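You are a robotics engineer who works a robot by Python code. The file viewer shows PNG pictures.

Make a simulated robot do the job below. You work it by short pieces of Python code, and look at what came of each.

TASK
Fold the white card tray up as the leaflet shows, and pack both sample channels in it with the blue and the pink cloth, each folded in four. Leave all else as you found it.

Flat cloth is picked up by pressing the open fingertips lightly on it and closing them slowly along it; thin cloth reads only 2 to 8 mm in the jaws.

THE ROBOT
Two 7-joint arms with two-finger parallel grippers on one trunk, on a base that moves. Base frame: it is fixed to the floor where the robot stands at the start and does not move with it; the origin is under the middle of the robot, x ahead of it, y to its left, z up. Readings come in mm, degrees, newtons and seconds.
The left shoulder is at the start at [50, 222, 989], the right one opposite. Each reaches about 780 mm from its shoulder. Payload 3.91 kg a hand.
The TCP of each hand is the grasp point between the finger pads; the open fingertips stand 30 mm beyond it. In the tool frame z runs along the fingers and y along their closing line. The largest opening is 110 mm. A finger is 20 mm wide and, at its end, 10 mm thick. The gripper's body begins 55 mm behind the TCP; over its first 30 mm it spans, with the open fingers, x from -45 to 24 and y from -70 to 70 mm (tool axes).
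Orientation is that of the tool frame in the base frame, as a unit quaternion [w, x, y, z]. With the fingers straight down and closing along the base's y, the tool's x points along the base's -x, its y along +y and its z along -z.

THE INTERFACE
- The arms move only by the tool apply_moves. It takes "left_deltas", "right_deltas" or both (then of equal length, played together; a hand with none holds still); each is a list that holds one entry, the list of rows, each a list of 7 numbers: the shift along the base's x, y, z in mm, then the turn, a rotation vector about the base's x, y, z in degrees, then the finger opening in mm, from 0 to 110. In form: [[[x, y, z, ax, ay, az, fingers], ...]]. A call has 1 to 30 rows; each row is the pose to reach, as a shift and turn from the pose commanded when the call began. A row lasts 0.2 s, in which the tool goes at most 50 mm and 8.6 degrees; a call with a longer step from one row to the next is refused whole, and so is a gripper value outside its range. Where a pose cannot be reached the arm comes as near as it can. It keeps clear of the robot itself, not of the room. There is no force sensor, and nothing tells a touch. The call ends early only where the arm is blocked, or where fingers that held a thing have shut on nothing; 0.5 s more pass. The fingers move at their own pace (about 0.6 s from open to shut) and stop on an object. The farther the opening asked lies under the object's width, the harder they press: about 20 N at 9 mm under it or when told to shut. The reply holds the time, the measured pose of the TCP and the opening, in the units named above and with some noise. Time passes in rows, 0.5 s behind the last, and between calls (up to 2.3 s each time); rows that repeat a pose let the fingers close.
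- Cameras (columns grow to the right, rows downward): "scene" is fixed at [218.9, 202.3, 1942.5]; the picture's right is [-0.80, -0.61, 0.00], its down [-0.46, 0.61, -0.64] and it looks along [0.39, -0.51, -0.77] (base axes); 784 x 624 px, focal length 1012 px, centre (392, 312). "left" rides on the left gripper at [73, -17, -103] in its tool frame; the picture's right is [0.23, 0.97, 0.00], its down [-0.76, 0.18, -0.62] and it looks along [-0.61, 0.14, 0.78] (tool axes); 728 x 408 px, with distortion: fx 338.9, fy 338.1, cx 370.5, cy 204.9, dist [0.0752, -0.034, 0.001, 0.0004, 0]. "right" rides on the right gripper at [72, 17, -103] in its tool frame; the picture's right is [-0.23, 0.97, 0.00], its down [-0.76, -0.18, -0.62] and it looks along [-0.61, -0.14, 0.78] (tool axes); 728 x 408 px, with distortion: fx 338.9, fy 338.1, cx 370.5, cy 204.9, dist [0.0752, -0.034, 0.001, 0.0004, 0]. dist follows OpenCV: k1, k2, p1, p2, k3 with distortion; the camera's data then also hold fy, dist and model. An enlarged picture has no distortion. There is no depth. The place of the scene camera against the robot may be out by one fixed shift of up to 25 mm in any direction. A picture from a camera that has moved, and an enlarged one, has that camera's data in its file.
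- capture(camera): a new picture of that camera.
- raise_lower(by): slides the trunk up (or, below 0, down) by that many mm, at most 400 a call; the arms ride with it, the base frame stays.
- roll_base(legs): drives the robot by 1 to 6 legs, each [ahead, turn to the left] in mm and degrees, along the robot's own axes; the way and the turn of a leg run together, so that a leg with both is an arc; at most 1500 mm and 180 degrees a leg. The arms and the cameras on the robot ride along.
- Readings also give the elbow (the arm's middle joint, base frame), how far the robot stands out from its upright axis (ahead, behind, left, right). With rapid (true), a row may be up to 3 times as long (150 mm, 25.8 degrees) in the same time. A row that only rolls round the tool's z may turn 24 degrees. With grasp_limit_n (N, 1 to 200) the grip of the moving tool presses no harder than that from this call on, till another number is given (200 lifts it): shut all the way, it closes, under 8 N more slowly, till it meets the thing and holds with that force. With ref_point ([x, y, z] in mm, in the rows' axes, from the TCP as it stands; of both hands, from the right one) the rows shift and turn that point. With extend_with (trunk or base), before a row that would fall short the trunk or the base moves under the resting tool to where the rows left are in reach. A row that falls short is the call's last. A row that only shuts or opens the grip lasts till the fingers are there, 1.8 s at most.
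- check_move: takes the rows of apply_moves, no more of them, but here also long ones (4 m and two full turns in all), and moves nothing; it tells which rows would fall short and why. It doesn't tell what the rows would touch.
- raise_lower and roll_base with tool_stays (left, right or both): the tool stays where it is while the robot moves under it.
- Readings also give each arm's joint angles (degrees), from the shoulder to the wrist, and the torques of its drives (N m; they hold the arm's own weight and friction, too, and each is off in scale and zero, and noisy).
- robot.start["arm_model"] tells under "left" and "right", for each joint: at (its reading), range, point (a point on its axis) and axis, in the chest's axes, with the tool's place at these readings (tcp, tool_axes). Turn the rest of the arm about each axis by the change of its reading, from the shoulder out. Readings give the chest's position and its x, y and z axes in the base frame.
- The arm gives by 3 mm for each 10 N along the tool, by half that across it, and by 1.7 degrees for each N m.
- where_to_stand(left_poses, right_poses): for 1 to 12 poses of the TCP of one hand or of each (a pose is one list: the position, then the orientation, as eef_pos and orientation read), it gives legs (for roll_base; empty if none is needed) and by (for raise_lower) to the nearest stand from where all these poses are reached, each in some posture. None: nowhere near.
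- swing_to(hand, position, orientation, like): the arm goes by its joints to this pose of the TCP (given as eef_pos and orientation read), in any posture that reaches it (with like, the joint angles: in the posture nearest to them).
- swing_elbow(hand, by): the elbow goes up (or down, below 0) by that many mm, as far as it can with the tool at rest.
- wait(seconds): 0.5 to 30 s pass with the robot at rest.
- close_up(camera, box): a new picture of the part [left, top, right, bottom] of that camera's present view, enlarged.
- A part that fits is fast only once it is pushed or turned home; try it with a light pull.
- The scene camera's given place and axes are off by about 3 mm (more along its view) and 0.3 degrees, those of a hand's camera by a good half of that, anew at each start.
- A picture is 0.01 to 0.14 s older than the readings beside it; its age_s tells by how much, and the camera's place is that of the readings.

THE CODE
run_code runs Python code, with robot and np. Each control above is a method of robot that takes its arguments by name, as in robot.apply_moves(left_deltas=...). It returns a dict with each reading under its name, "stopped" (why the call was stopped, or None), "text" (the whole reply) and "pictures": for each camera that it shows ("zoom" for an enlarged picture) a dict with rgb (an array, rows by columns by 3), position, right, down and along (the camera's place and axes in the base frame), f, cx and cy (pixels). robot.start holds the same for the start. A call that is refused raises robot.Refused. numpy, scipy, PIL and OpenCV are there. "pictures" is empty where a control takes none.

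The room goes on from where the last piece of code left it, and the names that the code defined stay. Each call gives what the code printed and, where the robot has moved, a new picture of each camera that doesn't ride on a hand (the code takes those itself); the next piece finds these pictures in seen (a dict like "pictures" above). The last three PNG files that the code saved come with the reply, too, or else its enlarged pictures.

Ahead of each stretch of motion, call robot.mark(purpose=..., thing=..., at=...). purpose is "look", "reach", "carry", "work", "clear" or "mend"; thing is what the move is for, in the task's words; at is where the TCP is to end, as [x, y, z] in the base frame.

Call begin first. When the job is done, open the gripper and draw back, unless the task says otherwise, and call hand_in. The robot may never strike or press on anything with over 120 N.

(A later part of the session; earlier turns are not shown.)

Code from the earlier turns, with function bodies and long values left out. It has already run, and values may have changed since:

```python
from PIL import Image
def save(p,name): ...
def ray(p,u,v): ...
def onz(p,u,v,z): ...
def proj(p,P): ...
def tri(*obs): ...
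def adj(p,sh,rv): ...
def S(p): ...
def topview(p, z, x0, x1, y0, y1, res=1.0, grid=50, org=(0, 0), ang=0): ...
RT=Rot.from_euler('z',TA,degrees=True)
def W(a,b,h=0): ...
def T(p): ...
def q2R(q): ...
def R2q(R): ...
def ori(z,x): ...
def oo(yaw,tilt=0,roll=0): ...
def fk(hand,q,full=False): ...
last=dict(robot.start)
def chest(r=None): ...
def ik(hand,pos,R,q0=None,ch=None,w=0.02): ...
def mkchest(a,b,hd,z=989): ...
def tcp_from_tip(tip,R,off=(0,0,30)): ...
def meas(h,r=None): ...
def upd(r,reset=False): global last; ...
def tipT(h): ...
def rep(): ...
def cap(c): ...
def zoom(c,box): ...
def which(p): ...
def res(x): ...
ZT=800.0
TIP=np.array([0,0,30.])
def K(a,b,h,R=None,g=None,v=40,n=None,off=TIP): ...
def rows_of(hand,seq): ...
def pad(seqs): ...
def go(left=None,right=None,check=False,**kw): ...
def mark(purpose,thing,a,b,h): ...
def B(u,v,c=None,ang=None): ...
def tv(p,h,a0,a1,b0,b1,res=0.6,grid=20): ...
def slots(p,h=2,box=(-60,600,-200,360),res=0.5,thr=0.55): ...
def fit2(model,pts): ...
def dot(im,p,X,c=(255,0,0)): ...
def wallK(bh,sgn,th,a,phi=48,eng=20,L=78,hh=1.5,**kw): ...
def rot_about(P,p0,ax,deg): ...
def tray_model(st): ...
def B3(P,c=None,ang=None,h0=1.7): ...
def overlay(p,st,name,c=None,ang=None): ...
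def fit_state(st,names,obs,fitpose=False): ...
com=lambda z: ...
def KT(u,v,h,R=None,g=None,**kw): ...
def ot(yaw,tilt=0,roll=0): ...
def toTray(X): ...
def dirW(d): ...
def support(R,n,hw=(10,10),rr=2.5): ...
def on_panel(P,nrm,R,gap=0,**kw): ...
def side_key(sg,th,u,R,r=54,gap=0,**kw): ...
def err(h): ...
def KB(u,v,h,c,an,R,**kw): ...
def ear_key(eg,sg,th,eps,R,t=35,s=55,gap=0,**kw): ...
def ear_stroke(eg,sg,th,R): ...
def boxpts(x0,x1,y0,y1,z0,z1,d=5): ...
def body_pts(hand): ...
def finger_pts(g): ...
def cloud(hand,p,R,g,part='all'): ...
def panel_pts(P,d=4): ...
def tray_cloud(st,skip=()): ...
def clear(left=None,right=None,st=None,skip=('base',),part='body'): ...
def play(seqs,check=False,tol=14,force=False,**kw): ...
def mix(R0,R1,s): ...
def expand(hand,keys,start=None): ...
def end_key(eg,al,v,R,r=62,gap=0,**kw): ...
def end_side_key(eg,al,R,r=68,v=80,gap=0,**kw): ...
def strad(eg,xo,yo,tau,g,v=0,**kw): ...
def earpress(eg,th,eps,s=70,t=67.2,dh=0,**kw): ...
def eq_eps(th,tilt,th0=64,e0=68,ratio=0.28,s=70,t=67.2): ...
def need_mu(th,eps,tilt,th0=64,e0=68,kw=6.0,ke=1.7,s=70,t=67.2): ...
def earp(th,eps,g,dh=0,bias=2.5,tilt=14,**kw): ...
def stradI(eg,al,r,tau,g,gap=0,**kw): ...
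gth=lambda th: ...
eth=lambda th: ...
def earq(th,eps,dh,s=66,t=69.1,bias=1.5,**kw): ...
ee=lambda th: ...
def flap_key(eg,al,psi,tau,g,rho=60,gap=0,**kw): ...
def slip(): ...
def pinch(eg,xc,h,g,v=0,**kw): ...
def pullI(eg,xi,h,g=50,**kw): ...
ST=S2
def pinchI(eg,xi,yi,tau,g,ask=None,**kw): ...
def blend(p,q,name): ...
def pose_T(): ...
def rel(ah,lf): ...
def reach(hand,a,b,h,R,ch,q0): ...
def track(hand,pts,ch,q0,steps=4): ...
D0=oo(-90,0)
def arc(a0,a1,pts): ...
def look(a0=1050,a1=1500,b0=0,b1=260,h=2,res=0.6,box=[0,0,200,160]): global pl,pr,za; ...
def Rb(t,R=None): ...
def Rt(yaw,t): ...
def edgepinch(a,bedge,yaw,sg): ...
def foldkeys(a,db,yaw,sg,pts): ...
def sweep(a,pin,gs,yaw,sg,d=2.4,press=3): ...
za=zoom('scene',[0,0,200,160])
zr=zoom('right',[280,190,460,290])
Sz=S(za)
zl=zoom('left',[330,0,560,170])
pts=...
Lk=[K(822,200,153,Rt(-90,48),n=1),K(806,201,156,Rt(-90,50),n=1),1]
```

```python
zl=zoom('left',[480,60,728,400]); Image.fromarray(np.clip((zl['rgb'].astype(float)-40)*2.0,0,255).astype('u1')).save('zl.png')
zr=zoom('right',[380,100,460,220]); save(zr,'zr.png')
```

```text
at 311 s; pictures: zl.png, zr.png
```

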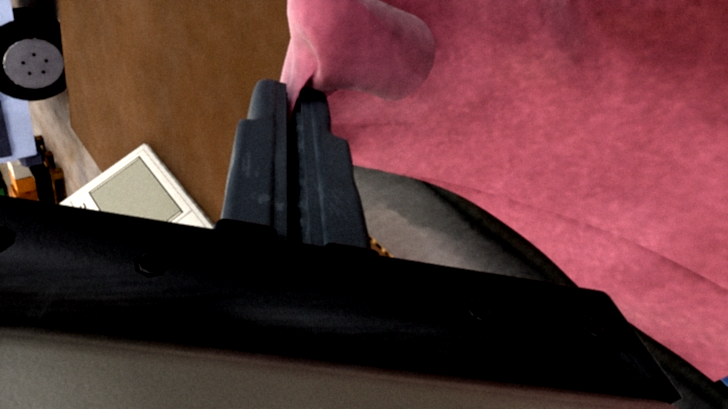

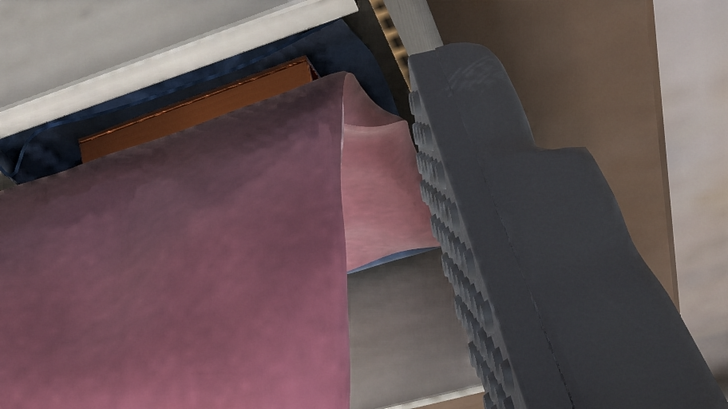

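```python
Lk=[K(812,201,138,Rt(-90,48),n=1),K(824,201,118,Rt(-90,45),n=1),K(842,202,104,Rt(-90,38),n=1)]
clear(Lk,None,ST,part='all')
go(left=Lk); rep()
look(res=0.5,b0=80,b1=320,a0=740,a1=1100,box=[40,100,170,205],h=22)
```

```text
hand-hand [116, 131, 151]
left body height 127 all-tray [78, 74, 81]
left tip [842.5 201.4 104.5] err [ 0.5 -0.5  0.6] [-0.  -0.1  0.1] gap 3.0 q [93, -18, -107, 72, 105, -36, 78] tq [9.97, 0.11, 6.32, -0.61, 0.01, 0.49, -0.04]
right tip [690.2 269.5 150. ] err [ 0.2 -0.5  0. ] [-0.1  0.1  0.1] gap 59.7 q [103, 117, -99, 110, 115, -88, -78] tq [0.3, -2.07, 6.4, 0.25, 0.34, 0.17, 0.0]
stopped None clock 312.1 chest [1644.2, -174.5, 1149.3]
at 312 s; pictures: scene, za.png, lr.png, t.png
```

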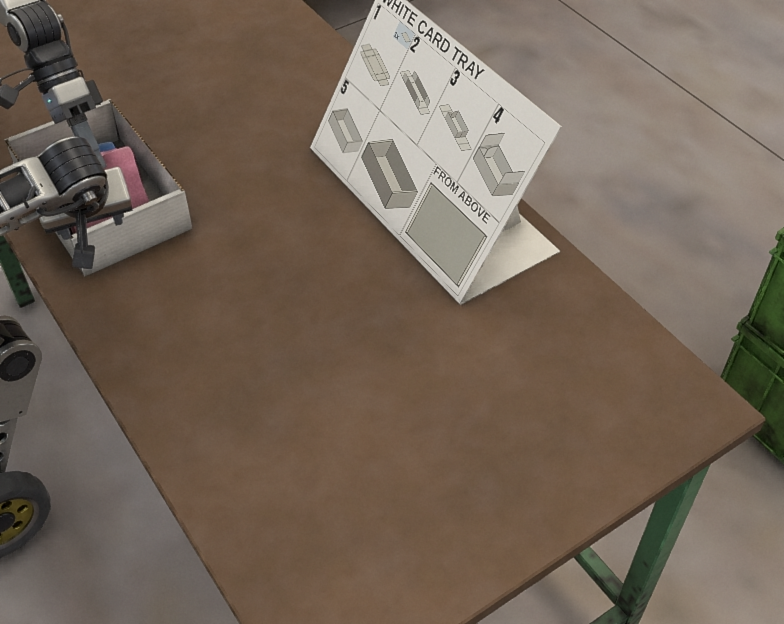

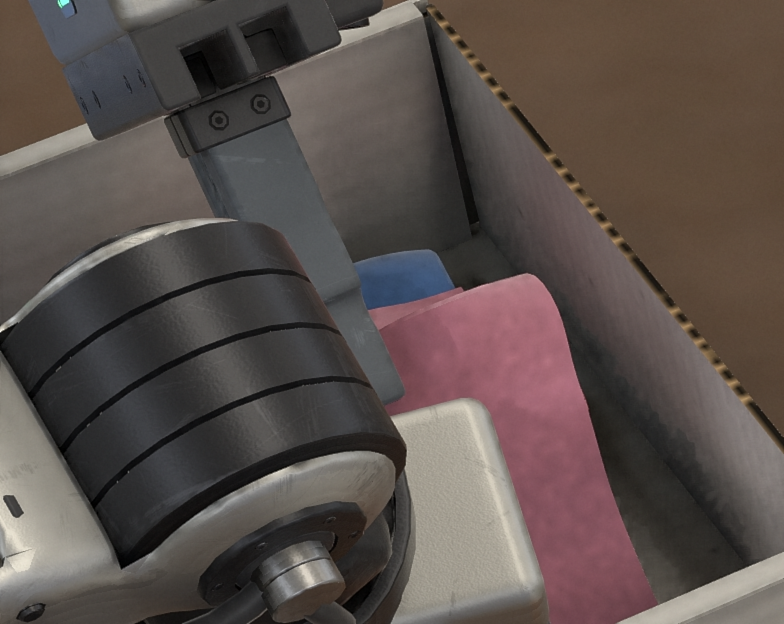

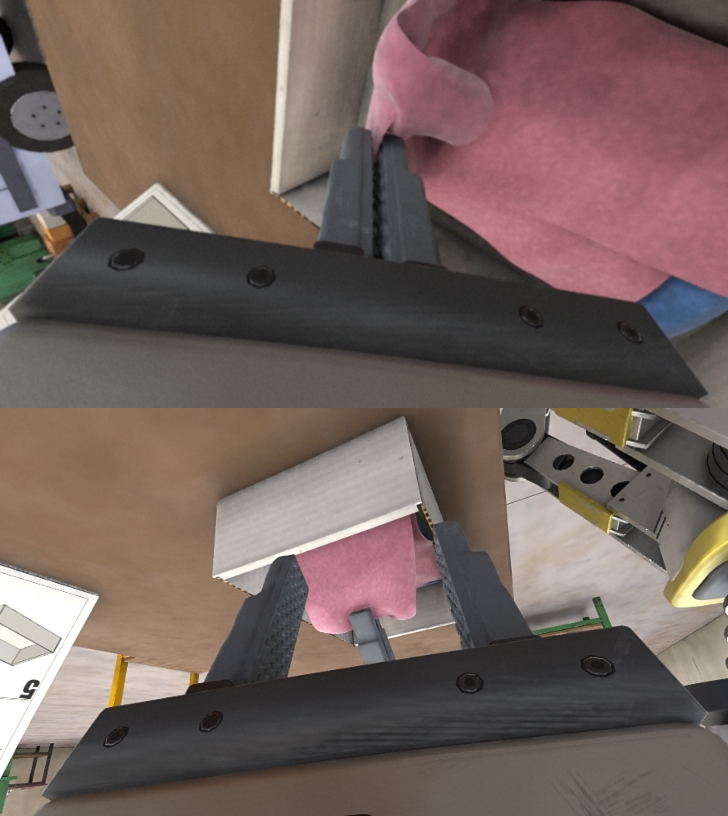

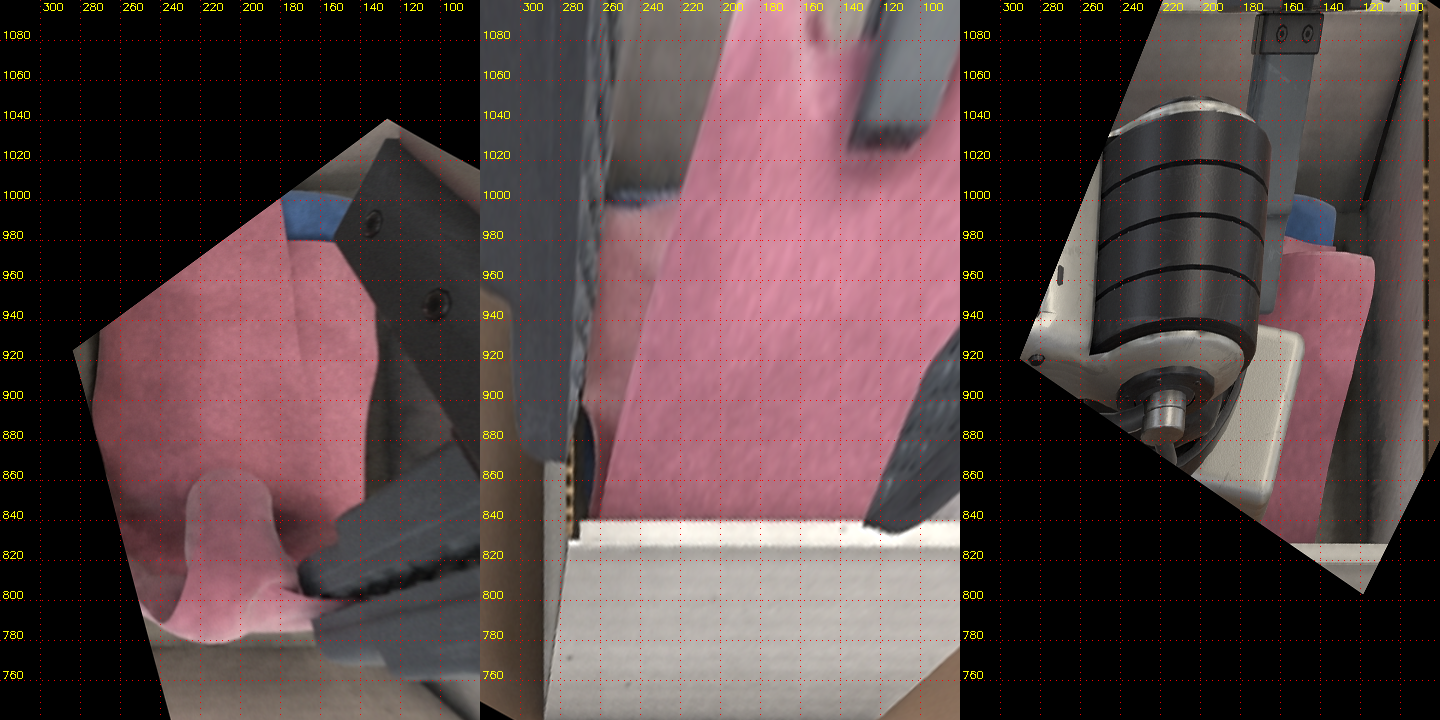

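```python
pts=[(868,202,140,35),(896,202,178,32),(924,202,216,30),(952,202,254,28),(980,202,290,26),(1012,202,308,23),(1044,202,298,20),(1070,202,262,17),(1096,202,224,14),(1130,202,196,11),(1170,202,180,8),(1212,202,168,5),(1252,202,152,2),(1290,202,128,0),(1326,202,100,0),(1360,202,72,0),(1394,202,44,0),(1424,202,20,0)]
Lk=[K(a,b,h,Rt(-90,t),n=1) for a,b,h,t in pts]
Rk=[9,K(800,255,150,oo(-45,15),45,n=4),K(1040,205,135,oo(-88,0),34,n=6)]
clear(Lk,Rk,ST,part='all')
mark('mend','pink cloth',1424,202,50)
go(left=Lk,right=Rk); rep()
look(res=0.55,b0=100,b1=320,a0=1030,a1=1490,box=[0,0,200,160],h=2)
```

```text
hand-hand [169, 183, 198, 211, 226, 242, 259, 288, 321, 315, 292, 273, 268, 274, 260, 245, 233, 226, 219, 216, 250]
left body height 105 all-tray [98, 110, 124, 139, 155, 166, 179, 208, 225, 217, 189, 160, 154, 171, 201, 228, 239, 256, 279, 306, 333]
right body height 202 all-tray [90, 90, 90, 90, 90, 90, 90, 90, 90, 77, 69, 67, 67, 69, 70, 72, 76, 67, 58, 56, 56]
left tip [1424.4  202.5   20.4] err [0.4 0.6 0.4] [-0.2 -0.  -0.1] gap 3.0 q [101, 58, -125, 110, 86, -64, 45] tq [9.6, -0.99, 5.71, 0.42, -0.23, -0.02, -0.02]
right tip [1040.4  205.1  135.1] err [0.4 0.2 0.1] [-0.2 -0.1 -0.1] gap 33.8 q [94, 37, -94, 120, 92, -87, 87] tq [10.8, 1.1, 6.12, -0.18, -0.18, 0.13, -0.06]
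stopped None clock 317.0 chest [1644.2, -174.2, 1148.8]
at 317 s; pictures: scene, za.png, lr.png, t.png
```

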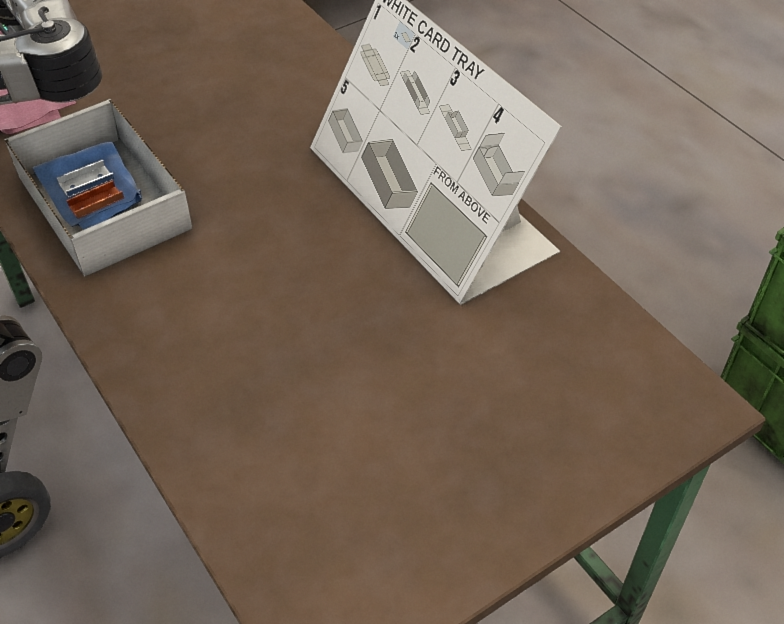

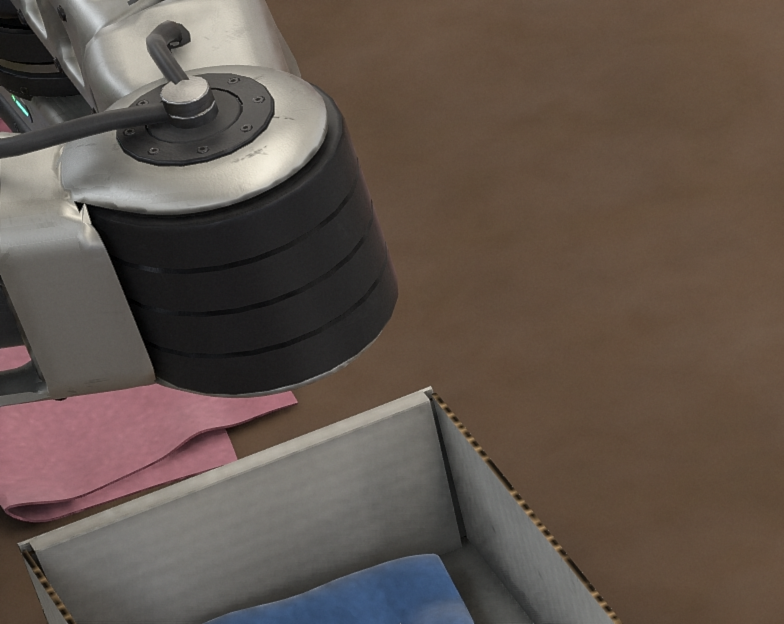

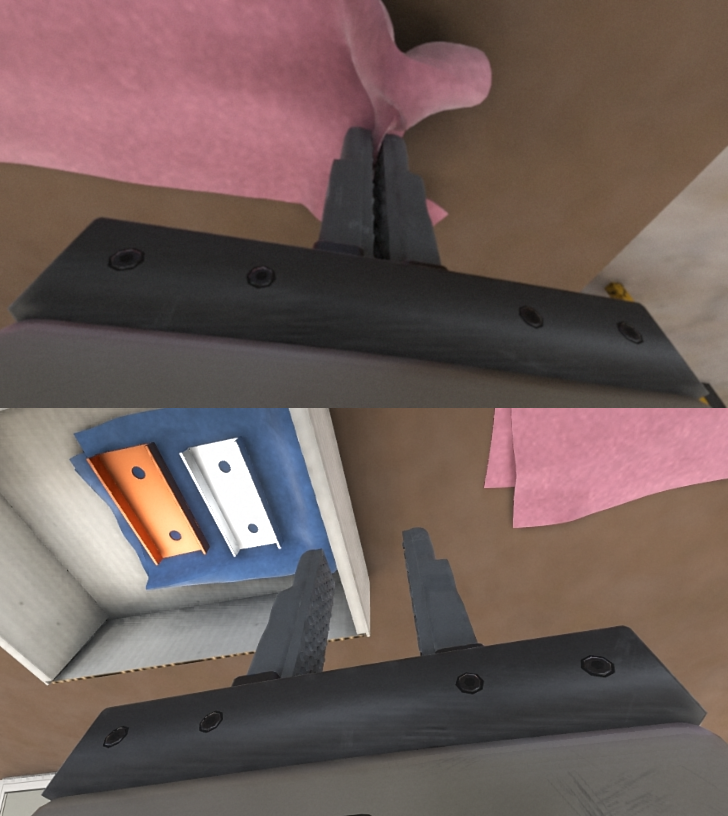

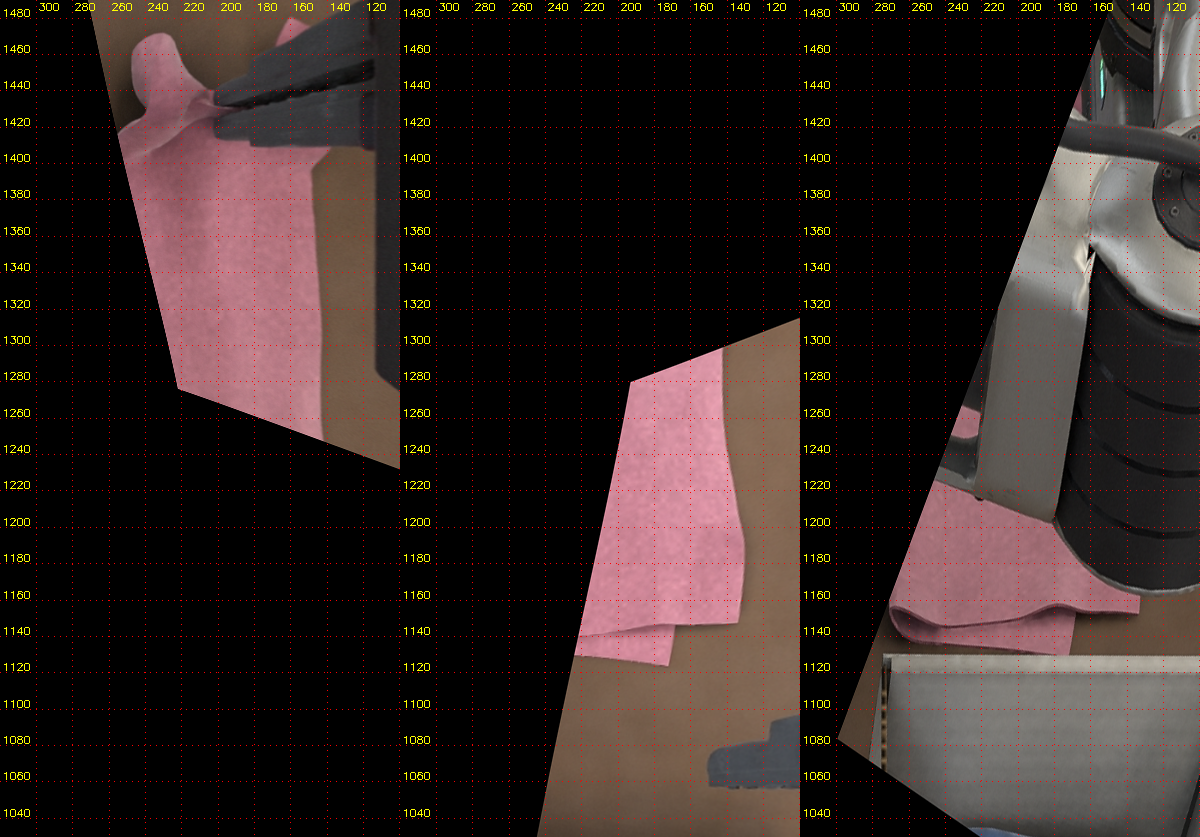

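```python
Rk=[K(1110,175,95,D0,34,n=2),K(1165,150,40,n=2),K(1174,147,8,n=1),K(1174,147,-2.5,n=1),1,K(1188.5,147,-1.5,g=5,n=6),K(1189,147,0,g=0,n=1)]
clear(None,Rk,ST,part='all')
mark('mend','pink cloth',1189,147,30)
go(right=Rk); rep()
look(res=0.4,b0=100,b1=300,a0=1080,a1=1300,box=[0,50,130,155],h=2)
```

```text
hand-hand [212, 175, 146, 119, 110, 110, 110, 107, 105, 102, 100, 98, 95, 95]
right body height 82 all-tray [44, 63, 84, 86, 83, 82, 82, 84, 86, 89, 91, 94, 96, 97]
left tip [1423.7  202.5   21.1] err [-0.4  0.6  1.1] [-0.2 -0.  -0.1] gap 3.0 q [101, 58, -125, 110, 86, -64, 45] tq [9.36, -1.04, 5.41, 0.44, -0.17, -0.01, -0.02]
right tip [1188.9  145.7    1.6] err [-0.2 -1.2  1.6] [-0.2 -0.1  0.1] gap 2.7 q [79, 5, -100, 79, 81, -77, 82] tq [11.62, 0.07, 5.42, 0.87, 0.05, 0.32, -0.03]
stopped None clock 320.2 chest [1644.0, -174.0, 1148.3]
at 320 s; pictures: scene, za.png, lr.png, t.png
```

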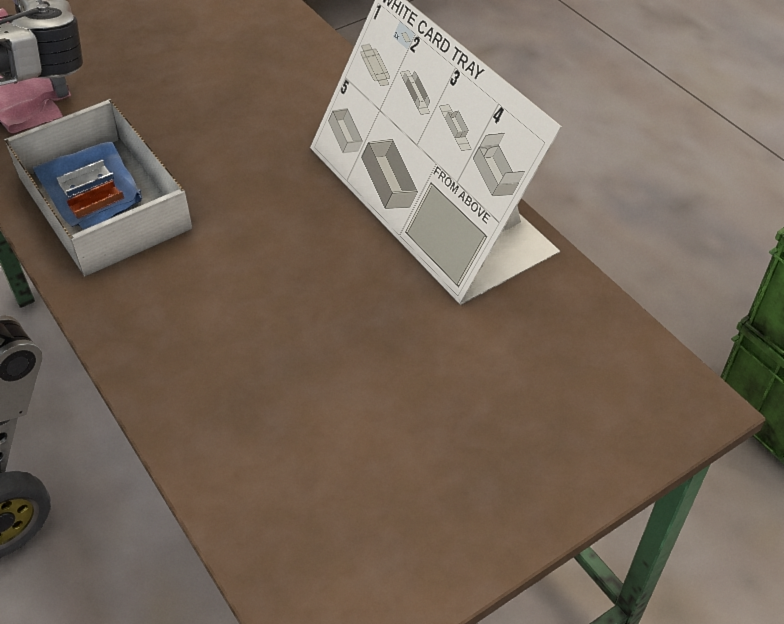

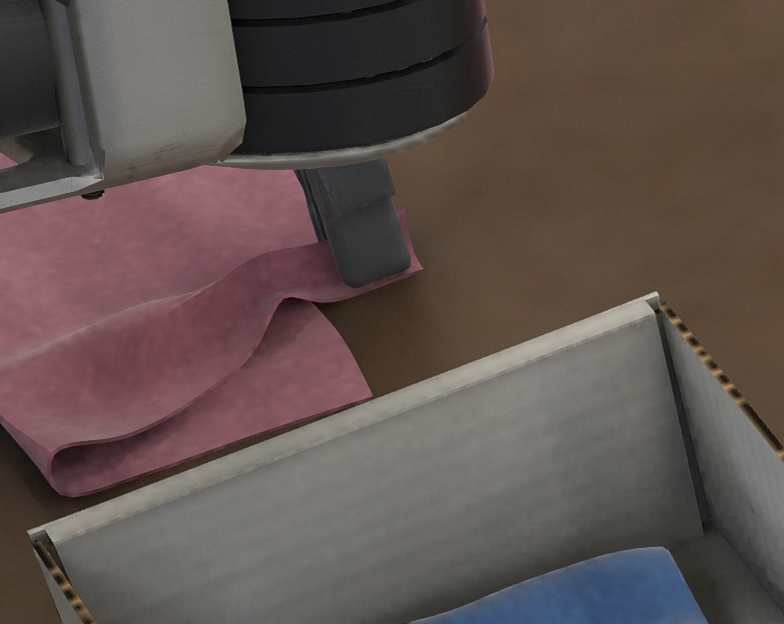

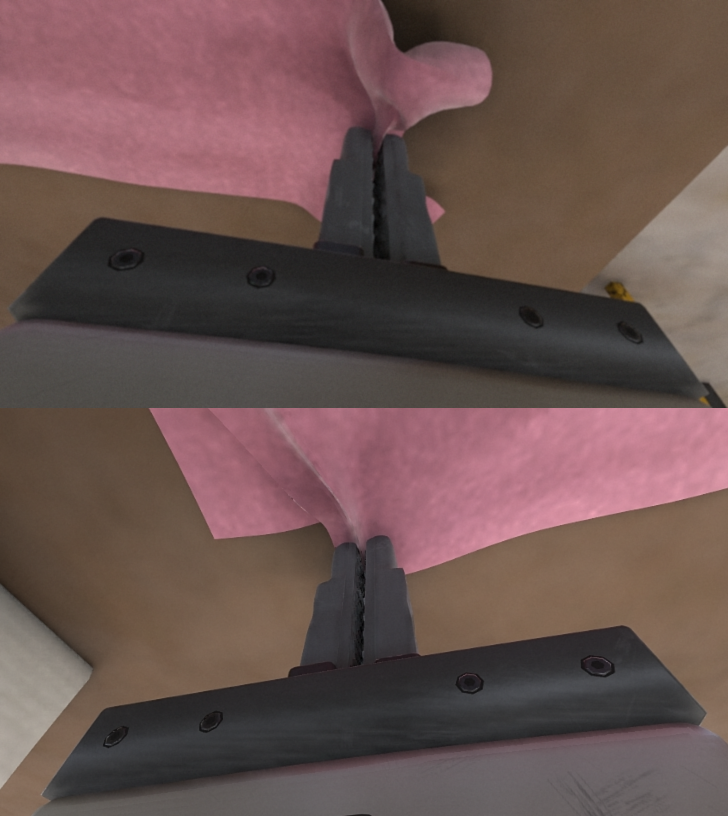

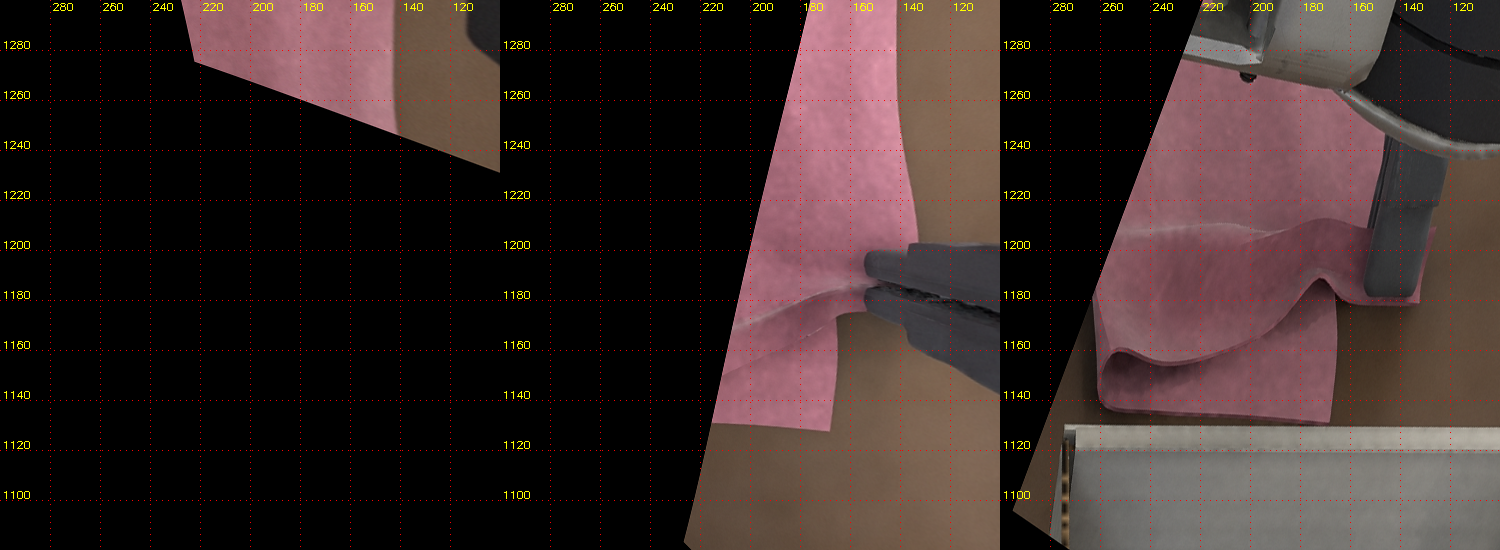

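```python
rep()
```

```text
left tip [1423.7  202.5   21.1] err [-0.4  0.6  1.1] [-0.2 -0.  -0.1] gap 3.0 q [101, 58, -125, 110, 86, -64, 45] tq [9.36, -1.04, 5.41, 0.44, -0.17, -0.01, -0.02]
right tip [1188.9  145.7    1.6] err [-0.2 -1.2  1.6] [-0.2 -0.1  0.1] gap 2.7 q [79, 5, -100, 79, 81, -77, 82] tq [11.62, 0.07, 5.42, 0.87, 0.05, 0.32, -0.03]
stopped None clock 320.2 chest [1644.0, -174.0, 1148.3]
at 320 s; pictures: none, as the robot has not moved
```

```python
look(1080,1500,60,320,2,0.6,[0,0,220,200])
```

```text
at 320 s; pictures: za.png, lr.png, t.png
```

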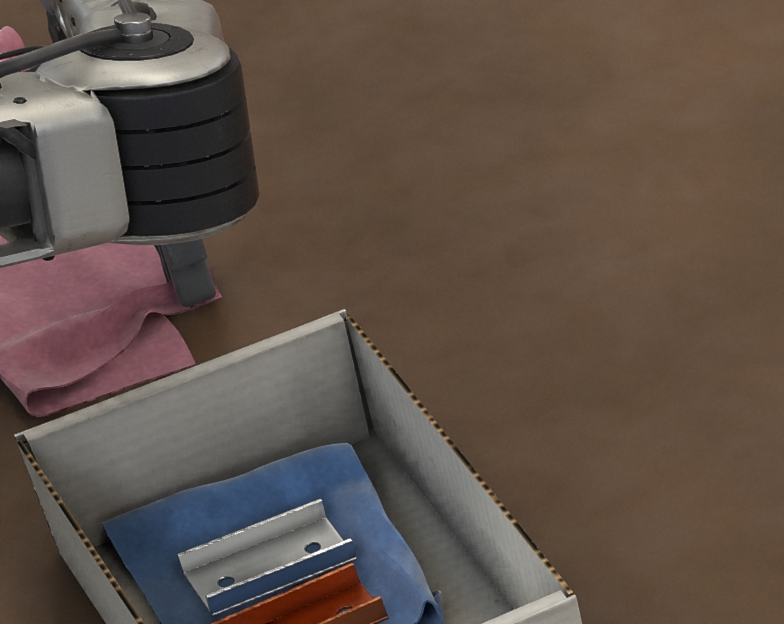

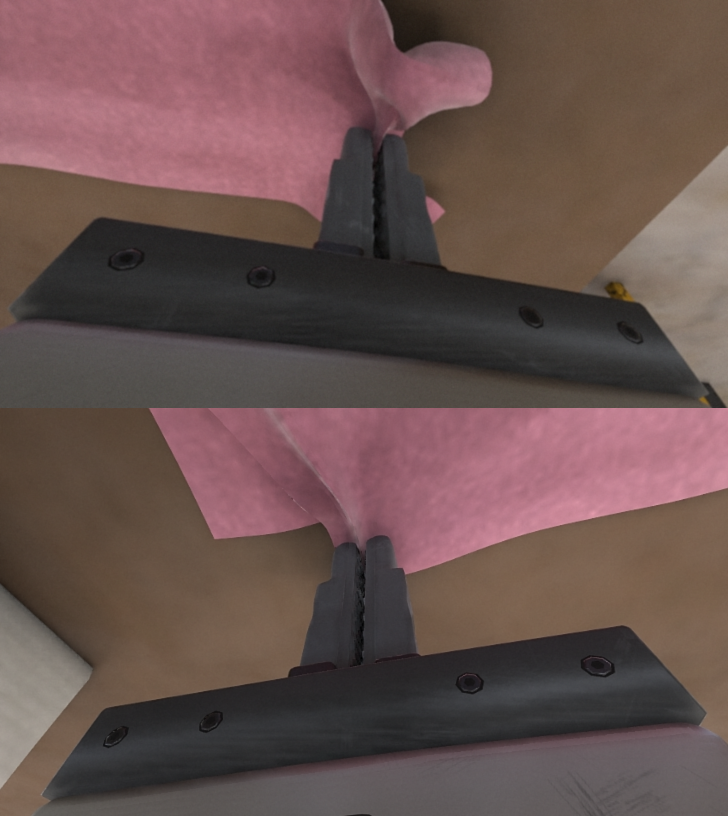

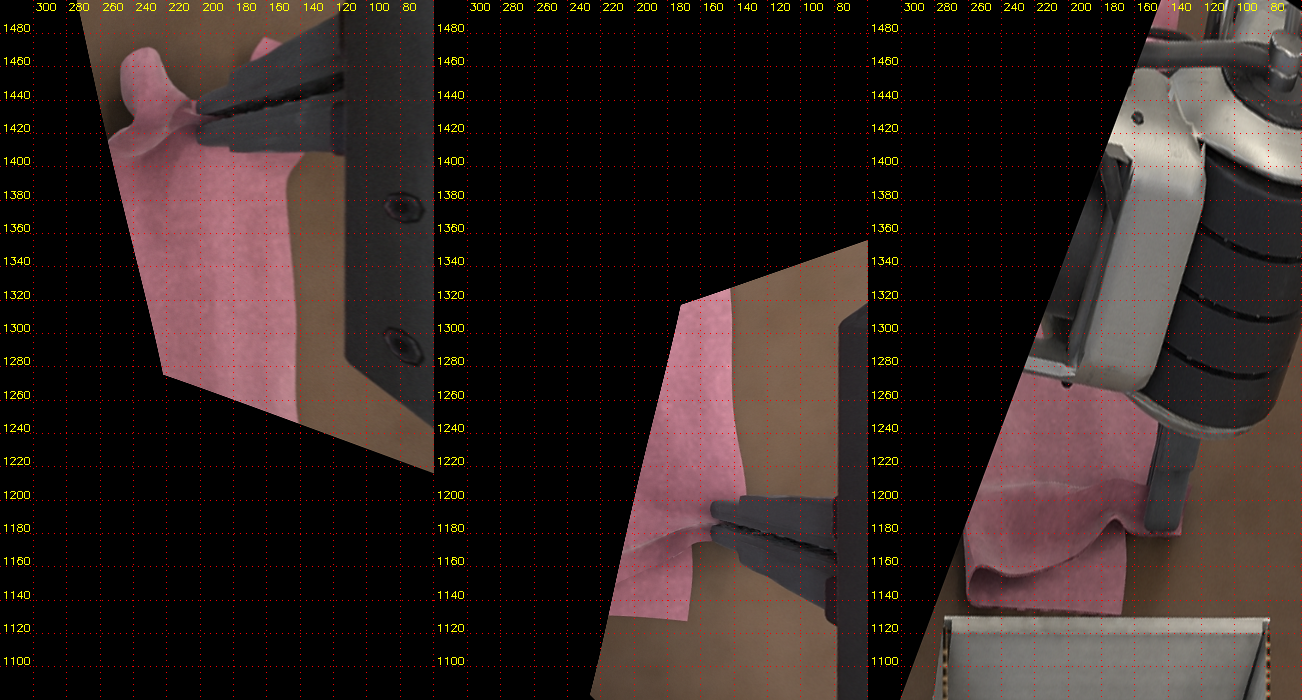

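```python
Rk=[K(1189,153,18,D0,0,n=2),K(1187,170,40,D0,0,n=2),K(1185,195,60,D0,0,n=2),K(1183,220,68,D0,0,n=2),K(1180,212,56,D0,0,n=1),K(1176,197,36,D0,0,n=2),K(1173,186,16,D0,0,n=2),K(1172,182,7,D0,0,n=2)]
clear(None,Rk,ST,part='all'); go(right=Rk,check=True)
mark('mend','pink cloth: lay the top corner on the bottom corner',1172,182,7)
r=go(right=Rk); rep()
look(1080,1500,60,320,2,0.6,[0,0,220,200])
```

```text
hand-hand [95, 95, 96, 97, 98, 99, 100, 101, 104, 106, 108, 109, 111, 111, 112]
right body height 92 all-tray [98, 99, 102, 105, 109, 114, 115, 117, 107, 100, 93, 88, 83, 82, 81]
15 rows; every row is in reach
left tip [1423.   202.3   20.9] err [-0.9  0.4  0.9] [-0.1  0.2 -0.1] gap 3.0 q [100, 58, -125, 110, 86, -64, 45] tq [9.4, -0.31, 5.03, -0.47, -0.58, -0.42, -0.02]
right tip [1173.2  182.3    6.4] err [ 1.   0.2 -0.6] [ 0.1 -0.4 -0. ] gap 2.7 q [80, 10, -102, 91, 80, -77, 90] tq [12.29, 1.02, 5.44, 0.56, -0.22, -0.55, -0.05]
stopped None clock 323.6 chest [1644.2, -174.5, 1149.2]
at 324 s; pictures: scene, za.png, lr.png, t.png
```

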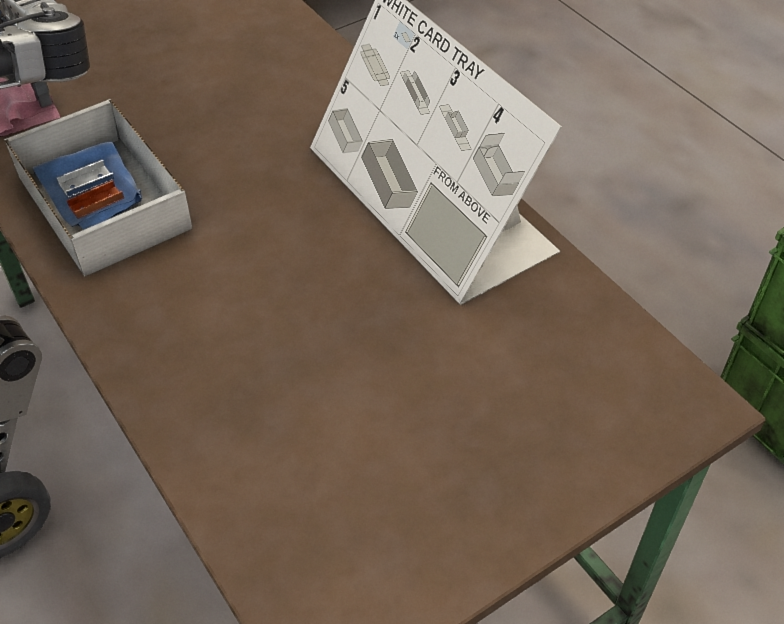

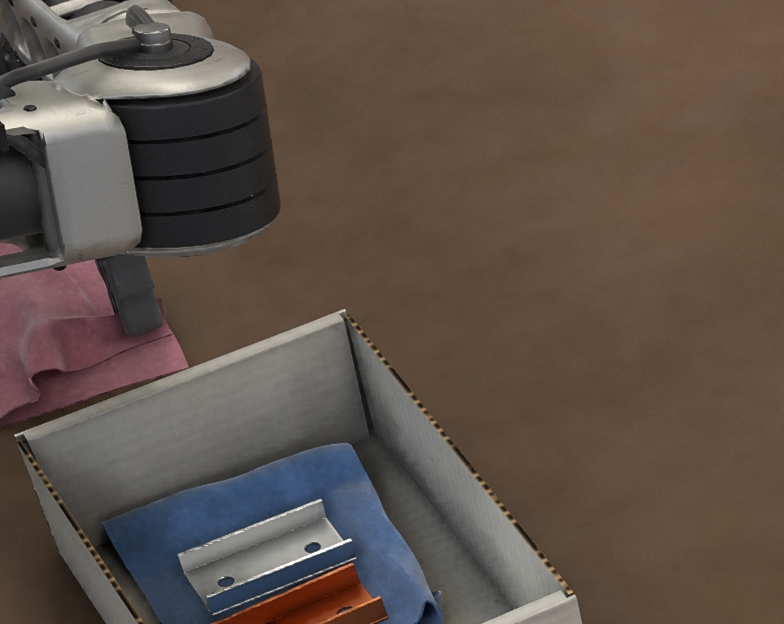

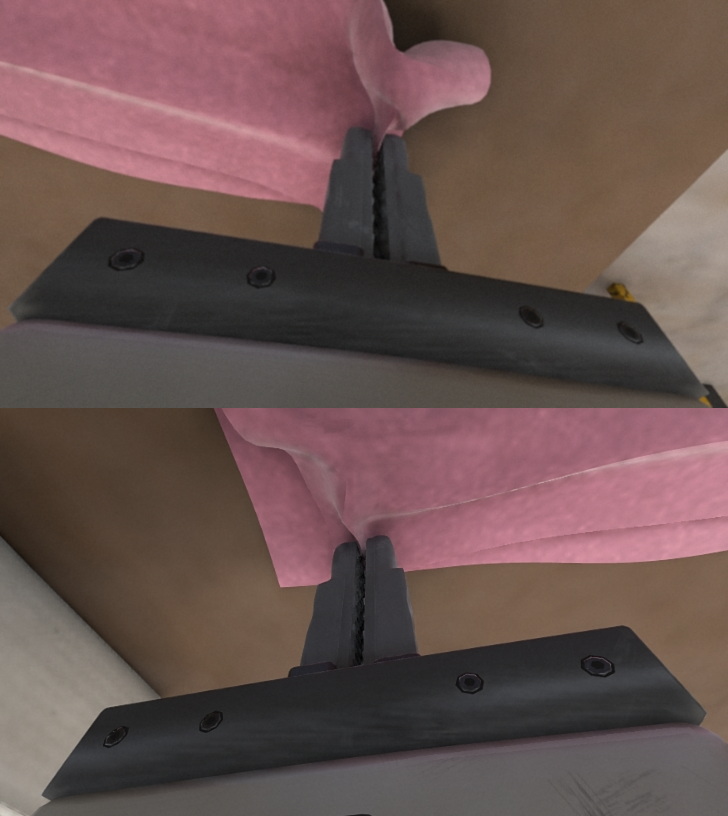

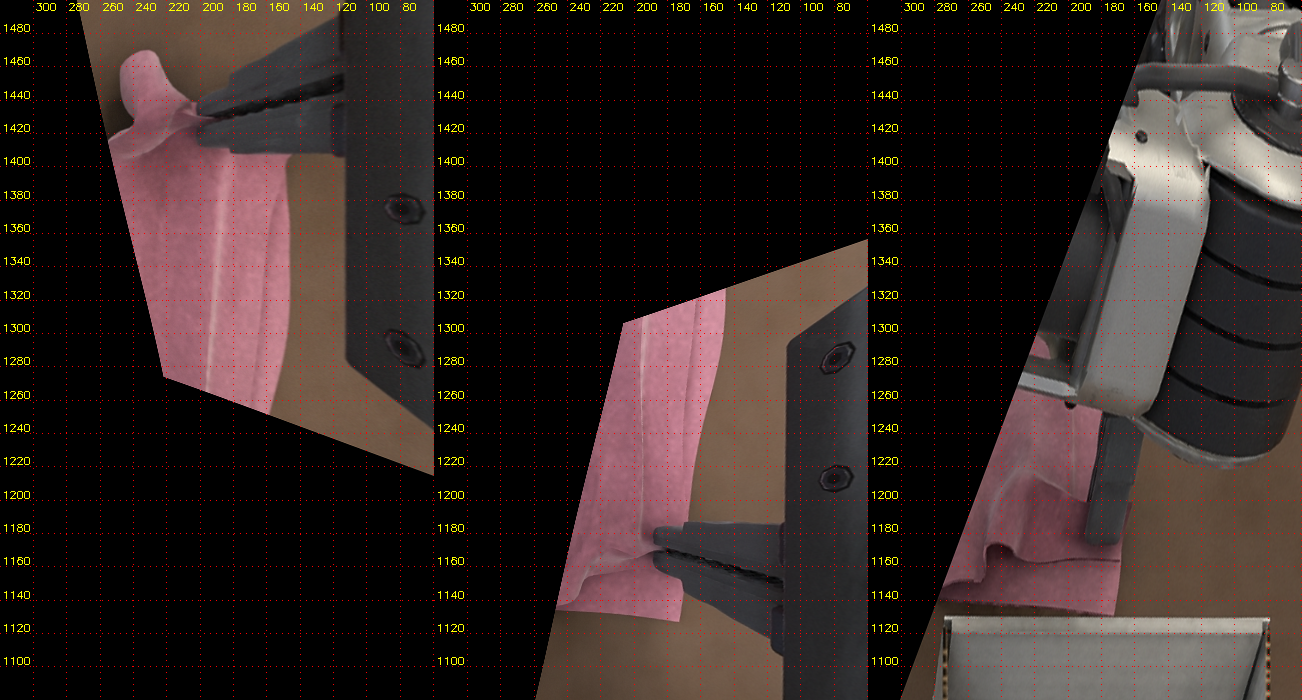

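```python
Rk=[K(1172,182,1.0,D0,0,n=2),K(1166.5,182,1.0,D0,14,n=1),K(1163,182,1.0,D0,21,n=1),K(1160,182,1.0,D0,27,n=1),K(1157,182,1.0,D0,33,n=1),1,K(1157,182,14,D0,33,n=1),K(1150,183,50,D0,40,n=1),K(1135,188,92,D0,46,n=1)]
clear(None,Rk,ST,part='all'); go(right=Rk,check=True)
mark('clear','pink cloth: let go of the corner',1135,188,92)
r=go(right=Rk); rep()
look(1080,1500,60,320,2,0.6,[0,0,220,200])
```

```text
hand-hand [112, 112, 117, 121, 124, 127, 127, 127, 134, 149]
right body height 86 all-tray [80, 80, 74, 71, 68, 65, 65, 68, 80, 81]
10 rows; every row is in reach
left tip [1424.1  202.2   20.7] err [0.1 0.3 0.7] [-0.2 -0.  -0. ] gap 3.0 q [101, 58, -125, 110, 86, -64, 45] tq [9.36, -1.17, 5.53, 0.67, -0.17, -0.02, -0.04]
right tip [1134.9  188.5   92.5] err [-0.2  0.5  0.5] [ 0.  -0.2 -0. ] gap 46.0 q [89, 18, -96, 104, 88, -84, 92] tq [12.84, 0.95, 6.78, -0.23, -0.01, -0.03, -0.05]
stopped None clock 326.1 chest [1644.3, -174.6, 1149.0]
at 326 s; pictures: scene, za.png, lr.png, t.png
```

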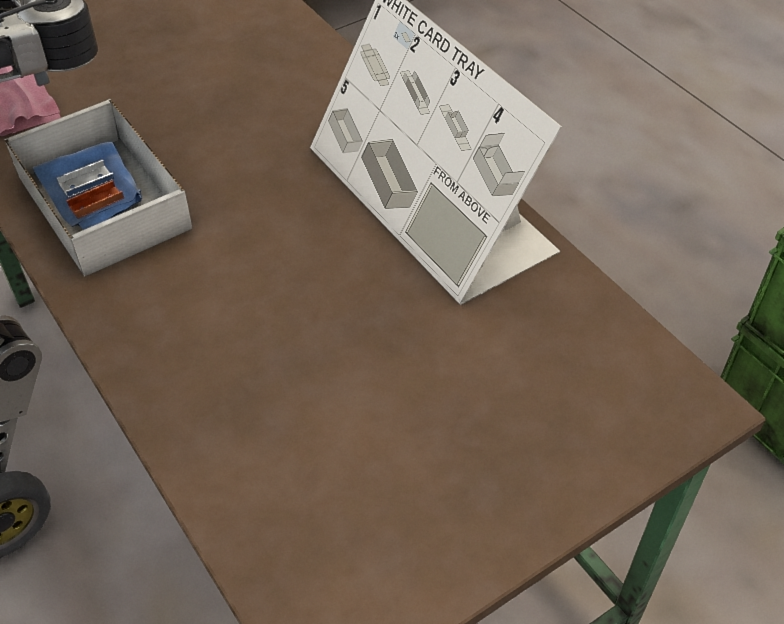

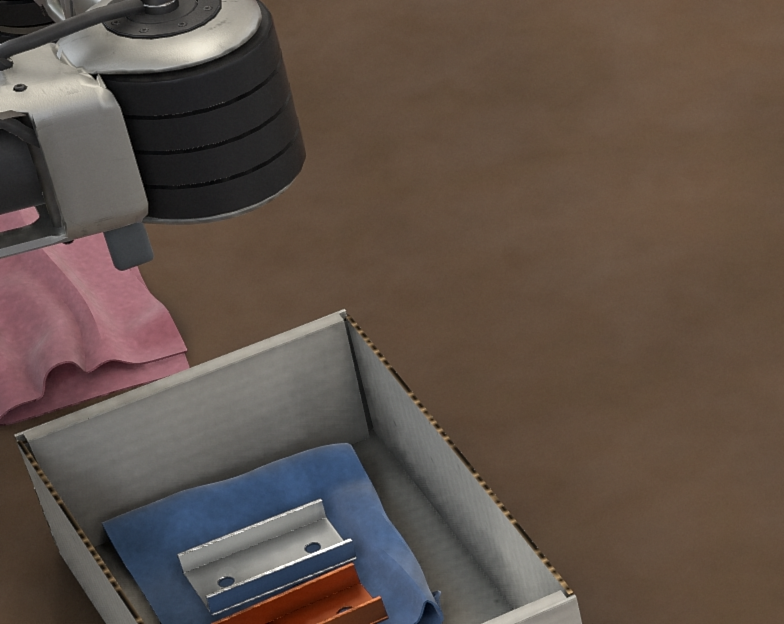

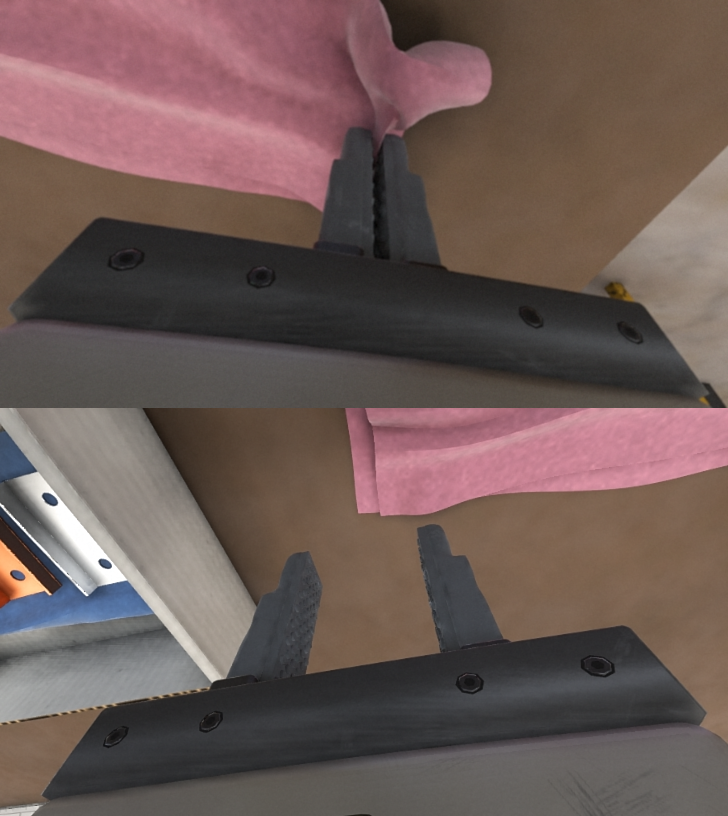

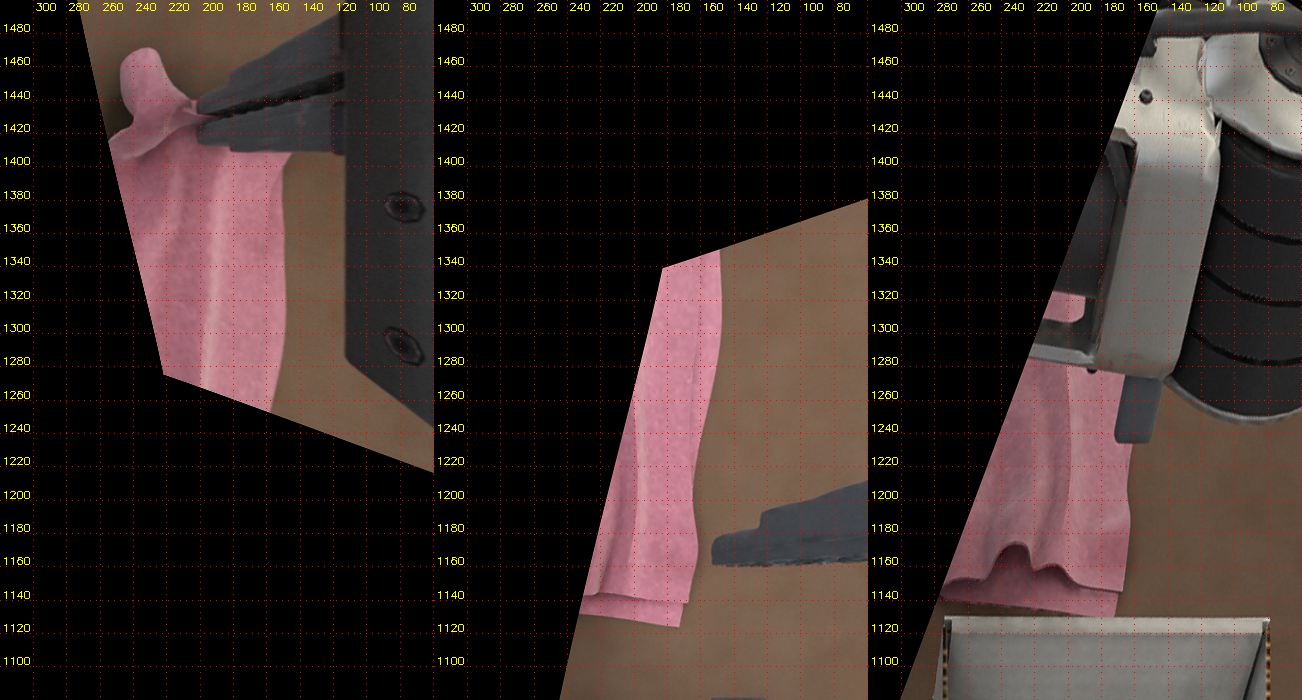

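```python
print(T(np.array([218.9,202.3,1942.5])))
print({k:v for k,v in last.items() if k not in('pictures','text')})
```

```text
[-365.6764303  481.1578206 1142.5      ]
{'stopped': None, 'clock': 326.1, 'left_eef_pos': [1832.0, -621.6, 850.7], 'left_orientation': [0.001, 0.81, 0.586, -0.001], 'left_finger_gap': 3.0, 'left_joint angles': [100.6, 57.9, -125.0, 110.1, 86.2, -63.7, 45.1], 'left_joint torques': [9.36, -1.17, 5.53, 0.67, -0.17, -0.02, -0.04], 'left_elbow': [2053.0, -488.0, 1169.0], 'right_eef_pos': [1552.9, -544.4, 922.5], 'right_orientation': [0.001, 0.81, 0.586, 0.001], 'right_finger_gap': 46.0, 'right_joint angles': [89.0, 18.4, -95.8, 103.7, 87.6, -84.1, 91.7], 'right_joint torques': [12.84, 0.95, 6.78, -0.23, -0.01, -0.03, -0.05], 'right_elbow': [1283.0, -444.0, 1142.0], "right joints allow a turn about the tool's z of": [80.0, -260.0], 'trunk travel left (down, up)': [-391.0, 91.0], 'robot x, y, heading': [1645.2, -175.2, -102.1], 'stands out': [450.0, 290.0, 540.0, 350.0], 'chest position': [1644.3, -174.6, 1149.0], 'chest axes': [[-0.2085, -0.978, -0.0001], [0.978, -0.2085, -0.0002], [0.0001, -0.0001, 1.0]]}
at 326 s; pictures: none, as the robot has not moved
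```

```python
sc=S(cap('scene')); pr=cap('right')
p0,R0=meas('right')
campos=R0.inv().apply(pr['position']-p0); camax={k:R0.inv().apply(pr[k]) for k in('right','down','along')}
import cv2
tray=[W(762,111,82),W(1013,111,82),W(1013,286,82),W(762,286,82)]
poly=np.array([proj(sc,x) for x in tray],np.float32)
def evalpose(a,b,h,R):
    p=W(a,b,h)-R.apply(TIP)
    c=cloud('right',p,R,60)
    wr=np.array([[50*np.cos(t),50*np.sin(t),-z] for t in np.linspace(0,6.28,12) for z in np.linspace(100,300,9)])
    c=np.vstack([c,R.apply(wr)+p])
    uv=np.array([proj(sc,x) for x in c[::3]])
    occ=np.mean([cv2.pointPolygonTest(poly,(float(u),float(v)),False)>0 for u,v in uv])
    cam=dict(pr); cam['position']=p+R.apply(campos)
    for k in camax: cam[k]=R.apply(camax[k])
    pts={n:proj(cam,W(*x)).round().astype(int).tolist() for n,x in dict(nearR=(1000,260,30),farR=(1000,140,30),nearL=(820,260,30),farL=(820,140,30),hi=(900,200,150)).items()}
    ck=robot.check_move(right_deltas=[rows_of('right',[(p,R,60)])])['text']
    print((a,b,h),'occ',round(occ,2),'cam',T(cam['position']).round(),pts,ck[:90])
for a,b,h,y,t in [(690,270,150,-12,30),(720,330,160,-35,30),(740,350,170,-45,30),(700,330,170,-30,35),(700,120,160,20,30),(690,90,160,25,35),(760,370,180,-55,25)]:
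    print(y,t,end=' '); evalpose(a,b,h,oo(y,t))
```

```text
-12 30 (690, 270, 150) occ 0.62 cam [568. 314. 230.] {'nearR': [442, 176], 'farR': [363, 198], 'nearL': [400, 102], 'farL': [291, 143], 'hi': [388, 258]} every row is in reach
-35 30 (720, 330, 160) occ 0.13 cam [625. 418. 240.] {'nearR': [479, 150], 'farR': [407, 186], 'nearL': [379, 92], 'farL': [305, 151], 'hi': [407, 246]} right hand would fall short: row 1 (row 1: joint 4 at its end (1 is at the shoulder); shor
-45 30 (740, 350, 170) occ 0.0 cam [662. 453. 250.] {'nearR': [494, 131], 'farR': [426, 175], 'nearL': [370, 84], 'farL': [314, 149], 'hi': [415, 234]} right hand would fall short: row 1 (row 1: joint 4 at its end (1 is at the shoulder); shor
-30 35 (700, 330, 170) occ 0.16 cam [592. 413. 239.] {'nearR': [462, 134], 'farR': [391, 166], 'nearL': [376, 77], 'farL': [297, 130], 'hi': [395, 224]} right hand would fall short: row 1 (row 1: joint 4 at its end (1 is at the shoulder); shor
20 30 (700, 120, 160) occ 0.1 cam [573.  93. 240.] {'nearR': [423, 181], 'farR': [341, 184], 'nearL': [477, 97], 'farL': [355, 96], 'hi': [416, 243]} every row is in reach
25 35 (690, 90, 160) occ 0.0 cam [560.  49. 229.] {'nearR': [416, 167], 'farR': [339, 168], 'nearL': [481, 93], 'farL': [369, 88], 'hi': [418, 229]} every row is in reach
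-55 25 (760, 370, 180) occ 0.0 cam [705. 479. 271.] {'nearR': [509, 132], 'farR': [449, 184], 'nearL': [367, 99], 'farL': [330, 166], 'hi': [426, 242]} right hand would fall short: row 1 (row 1: joint 4 at its end (1 is at the shoulder); shor
at 326 s; pictures: scene
```

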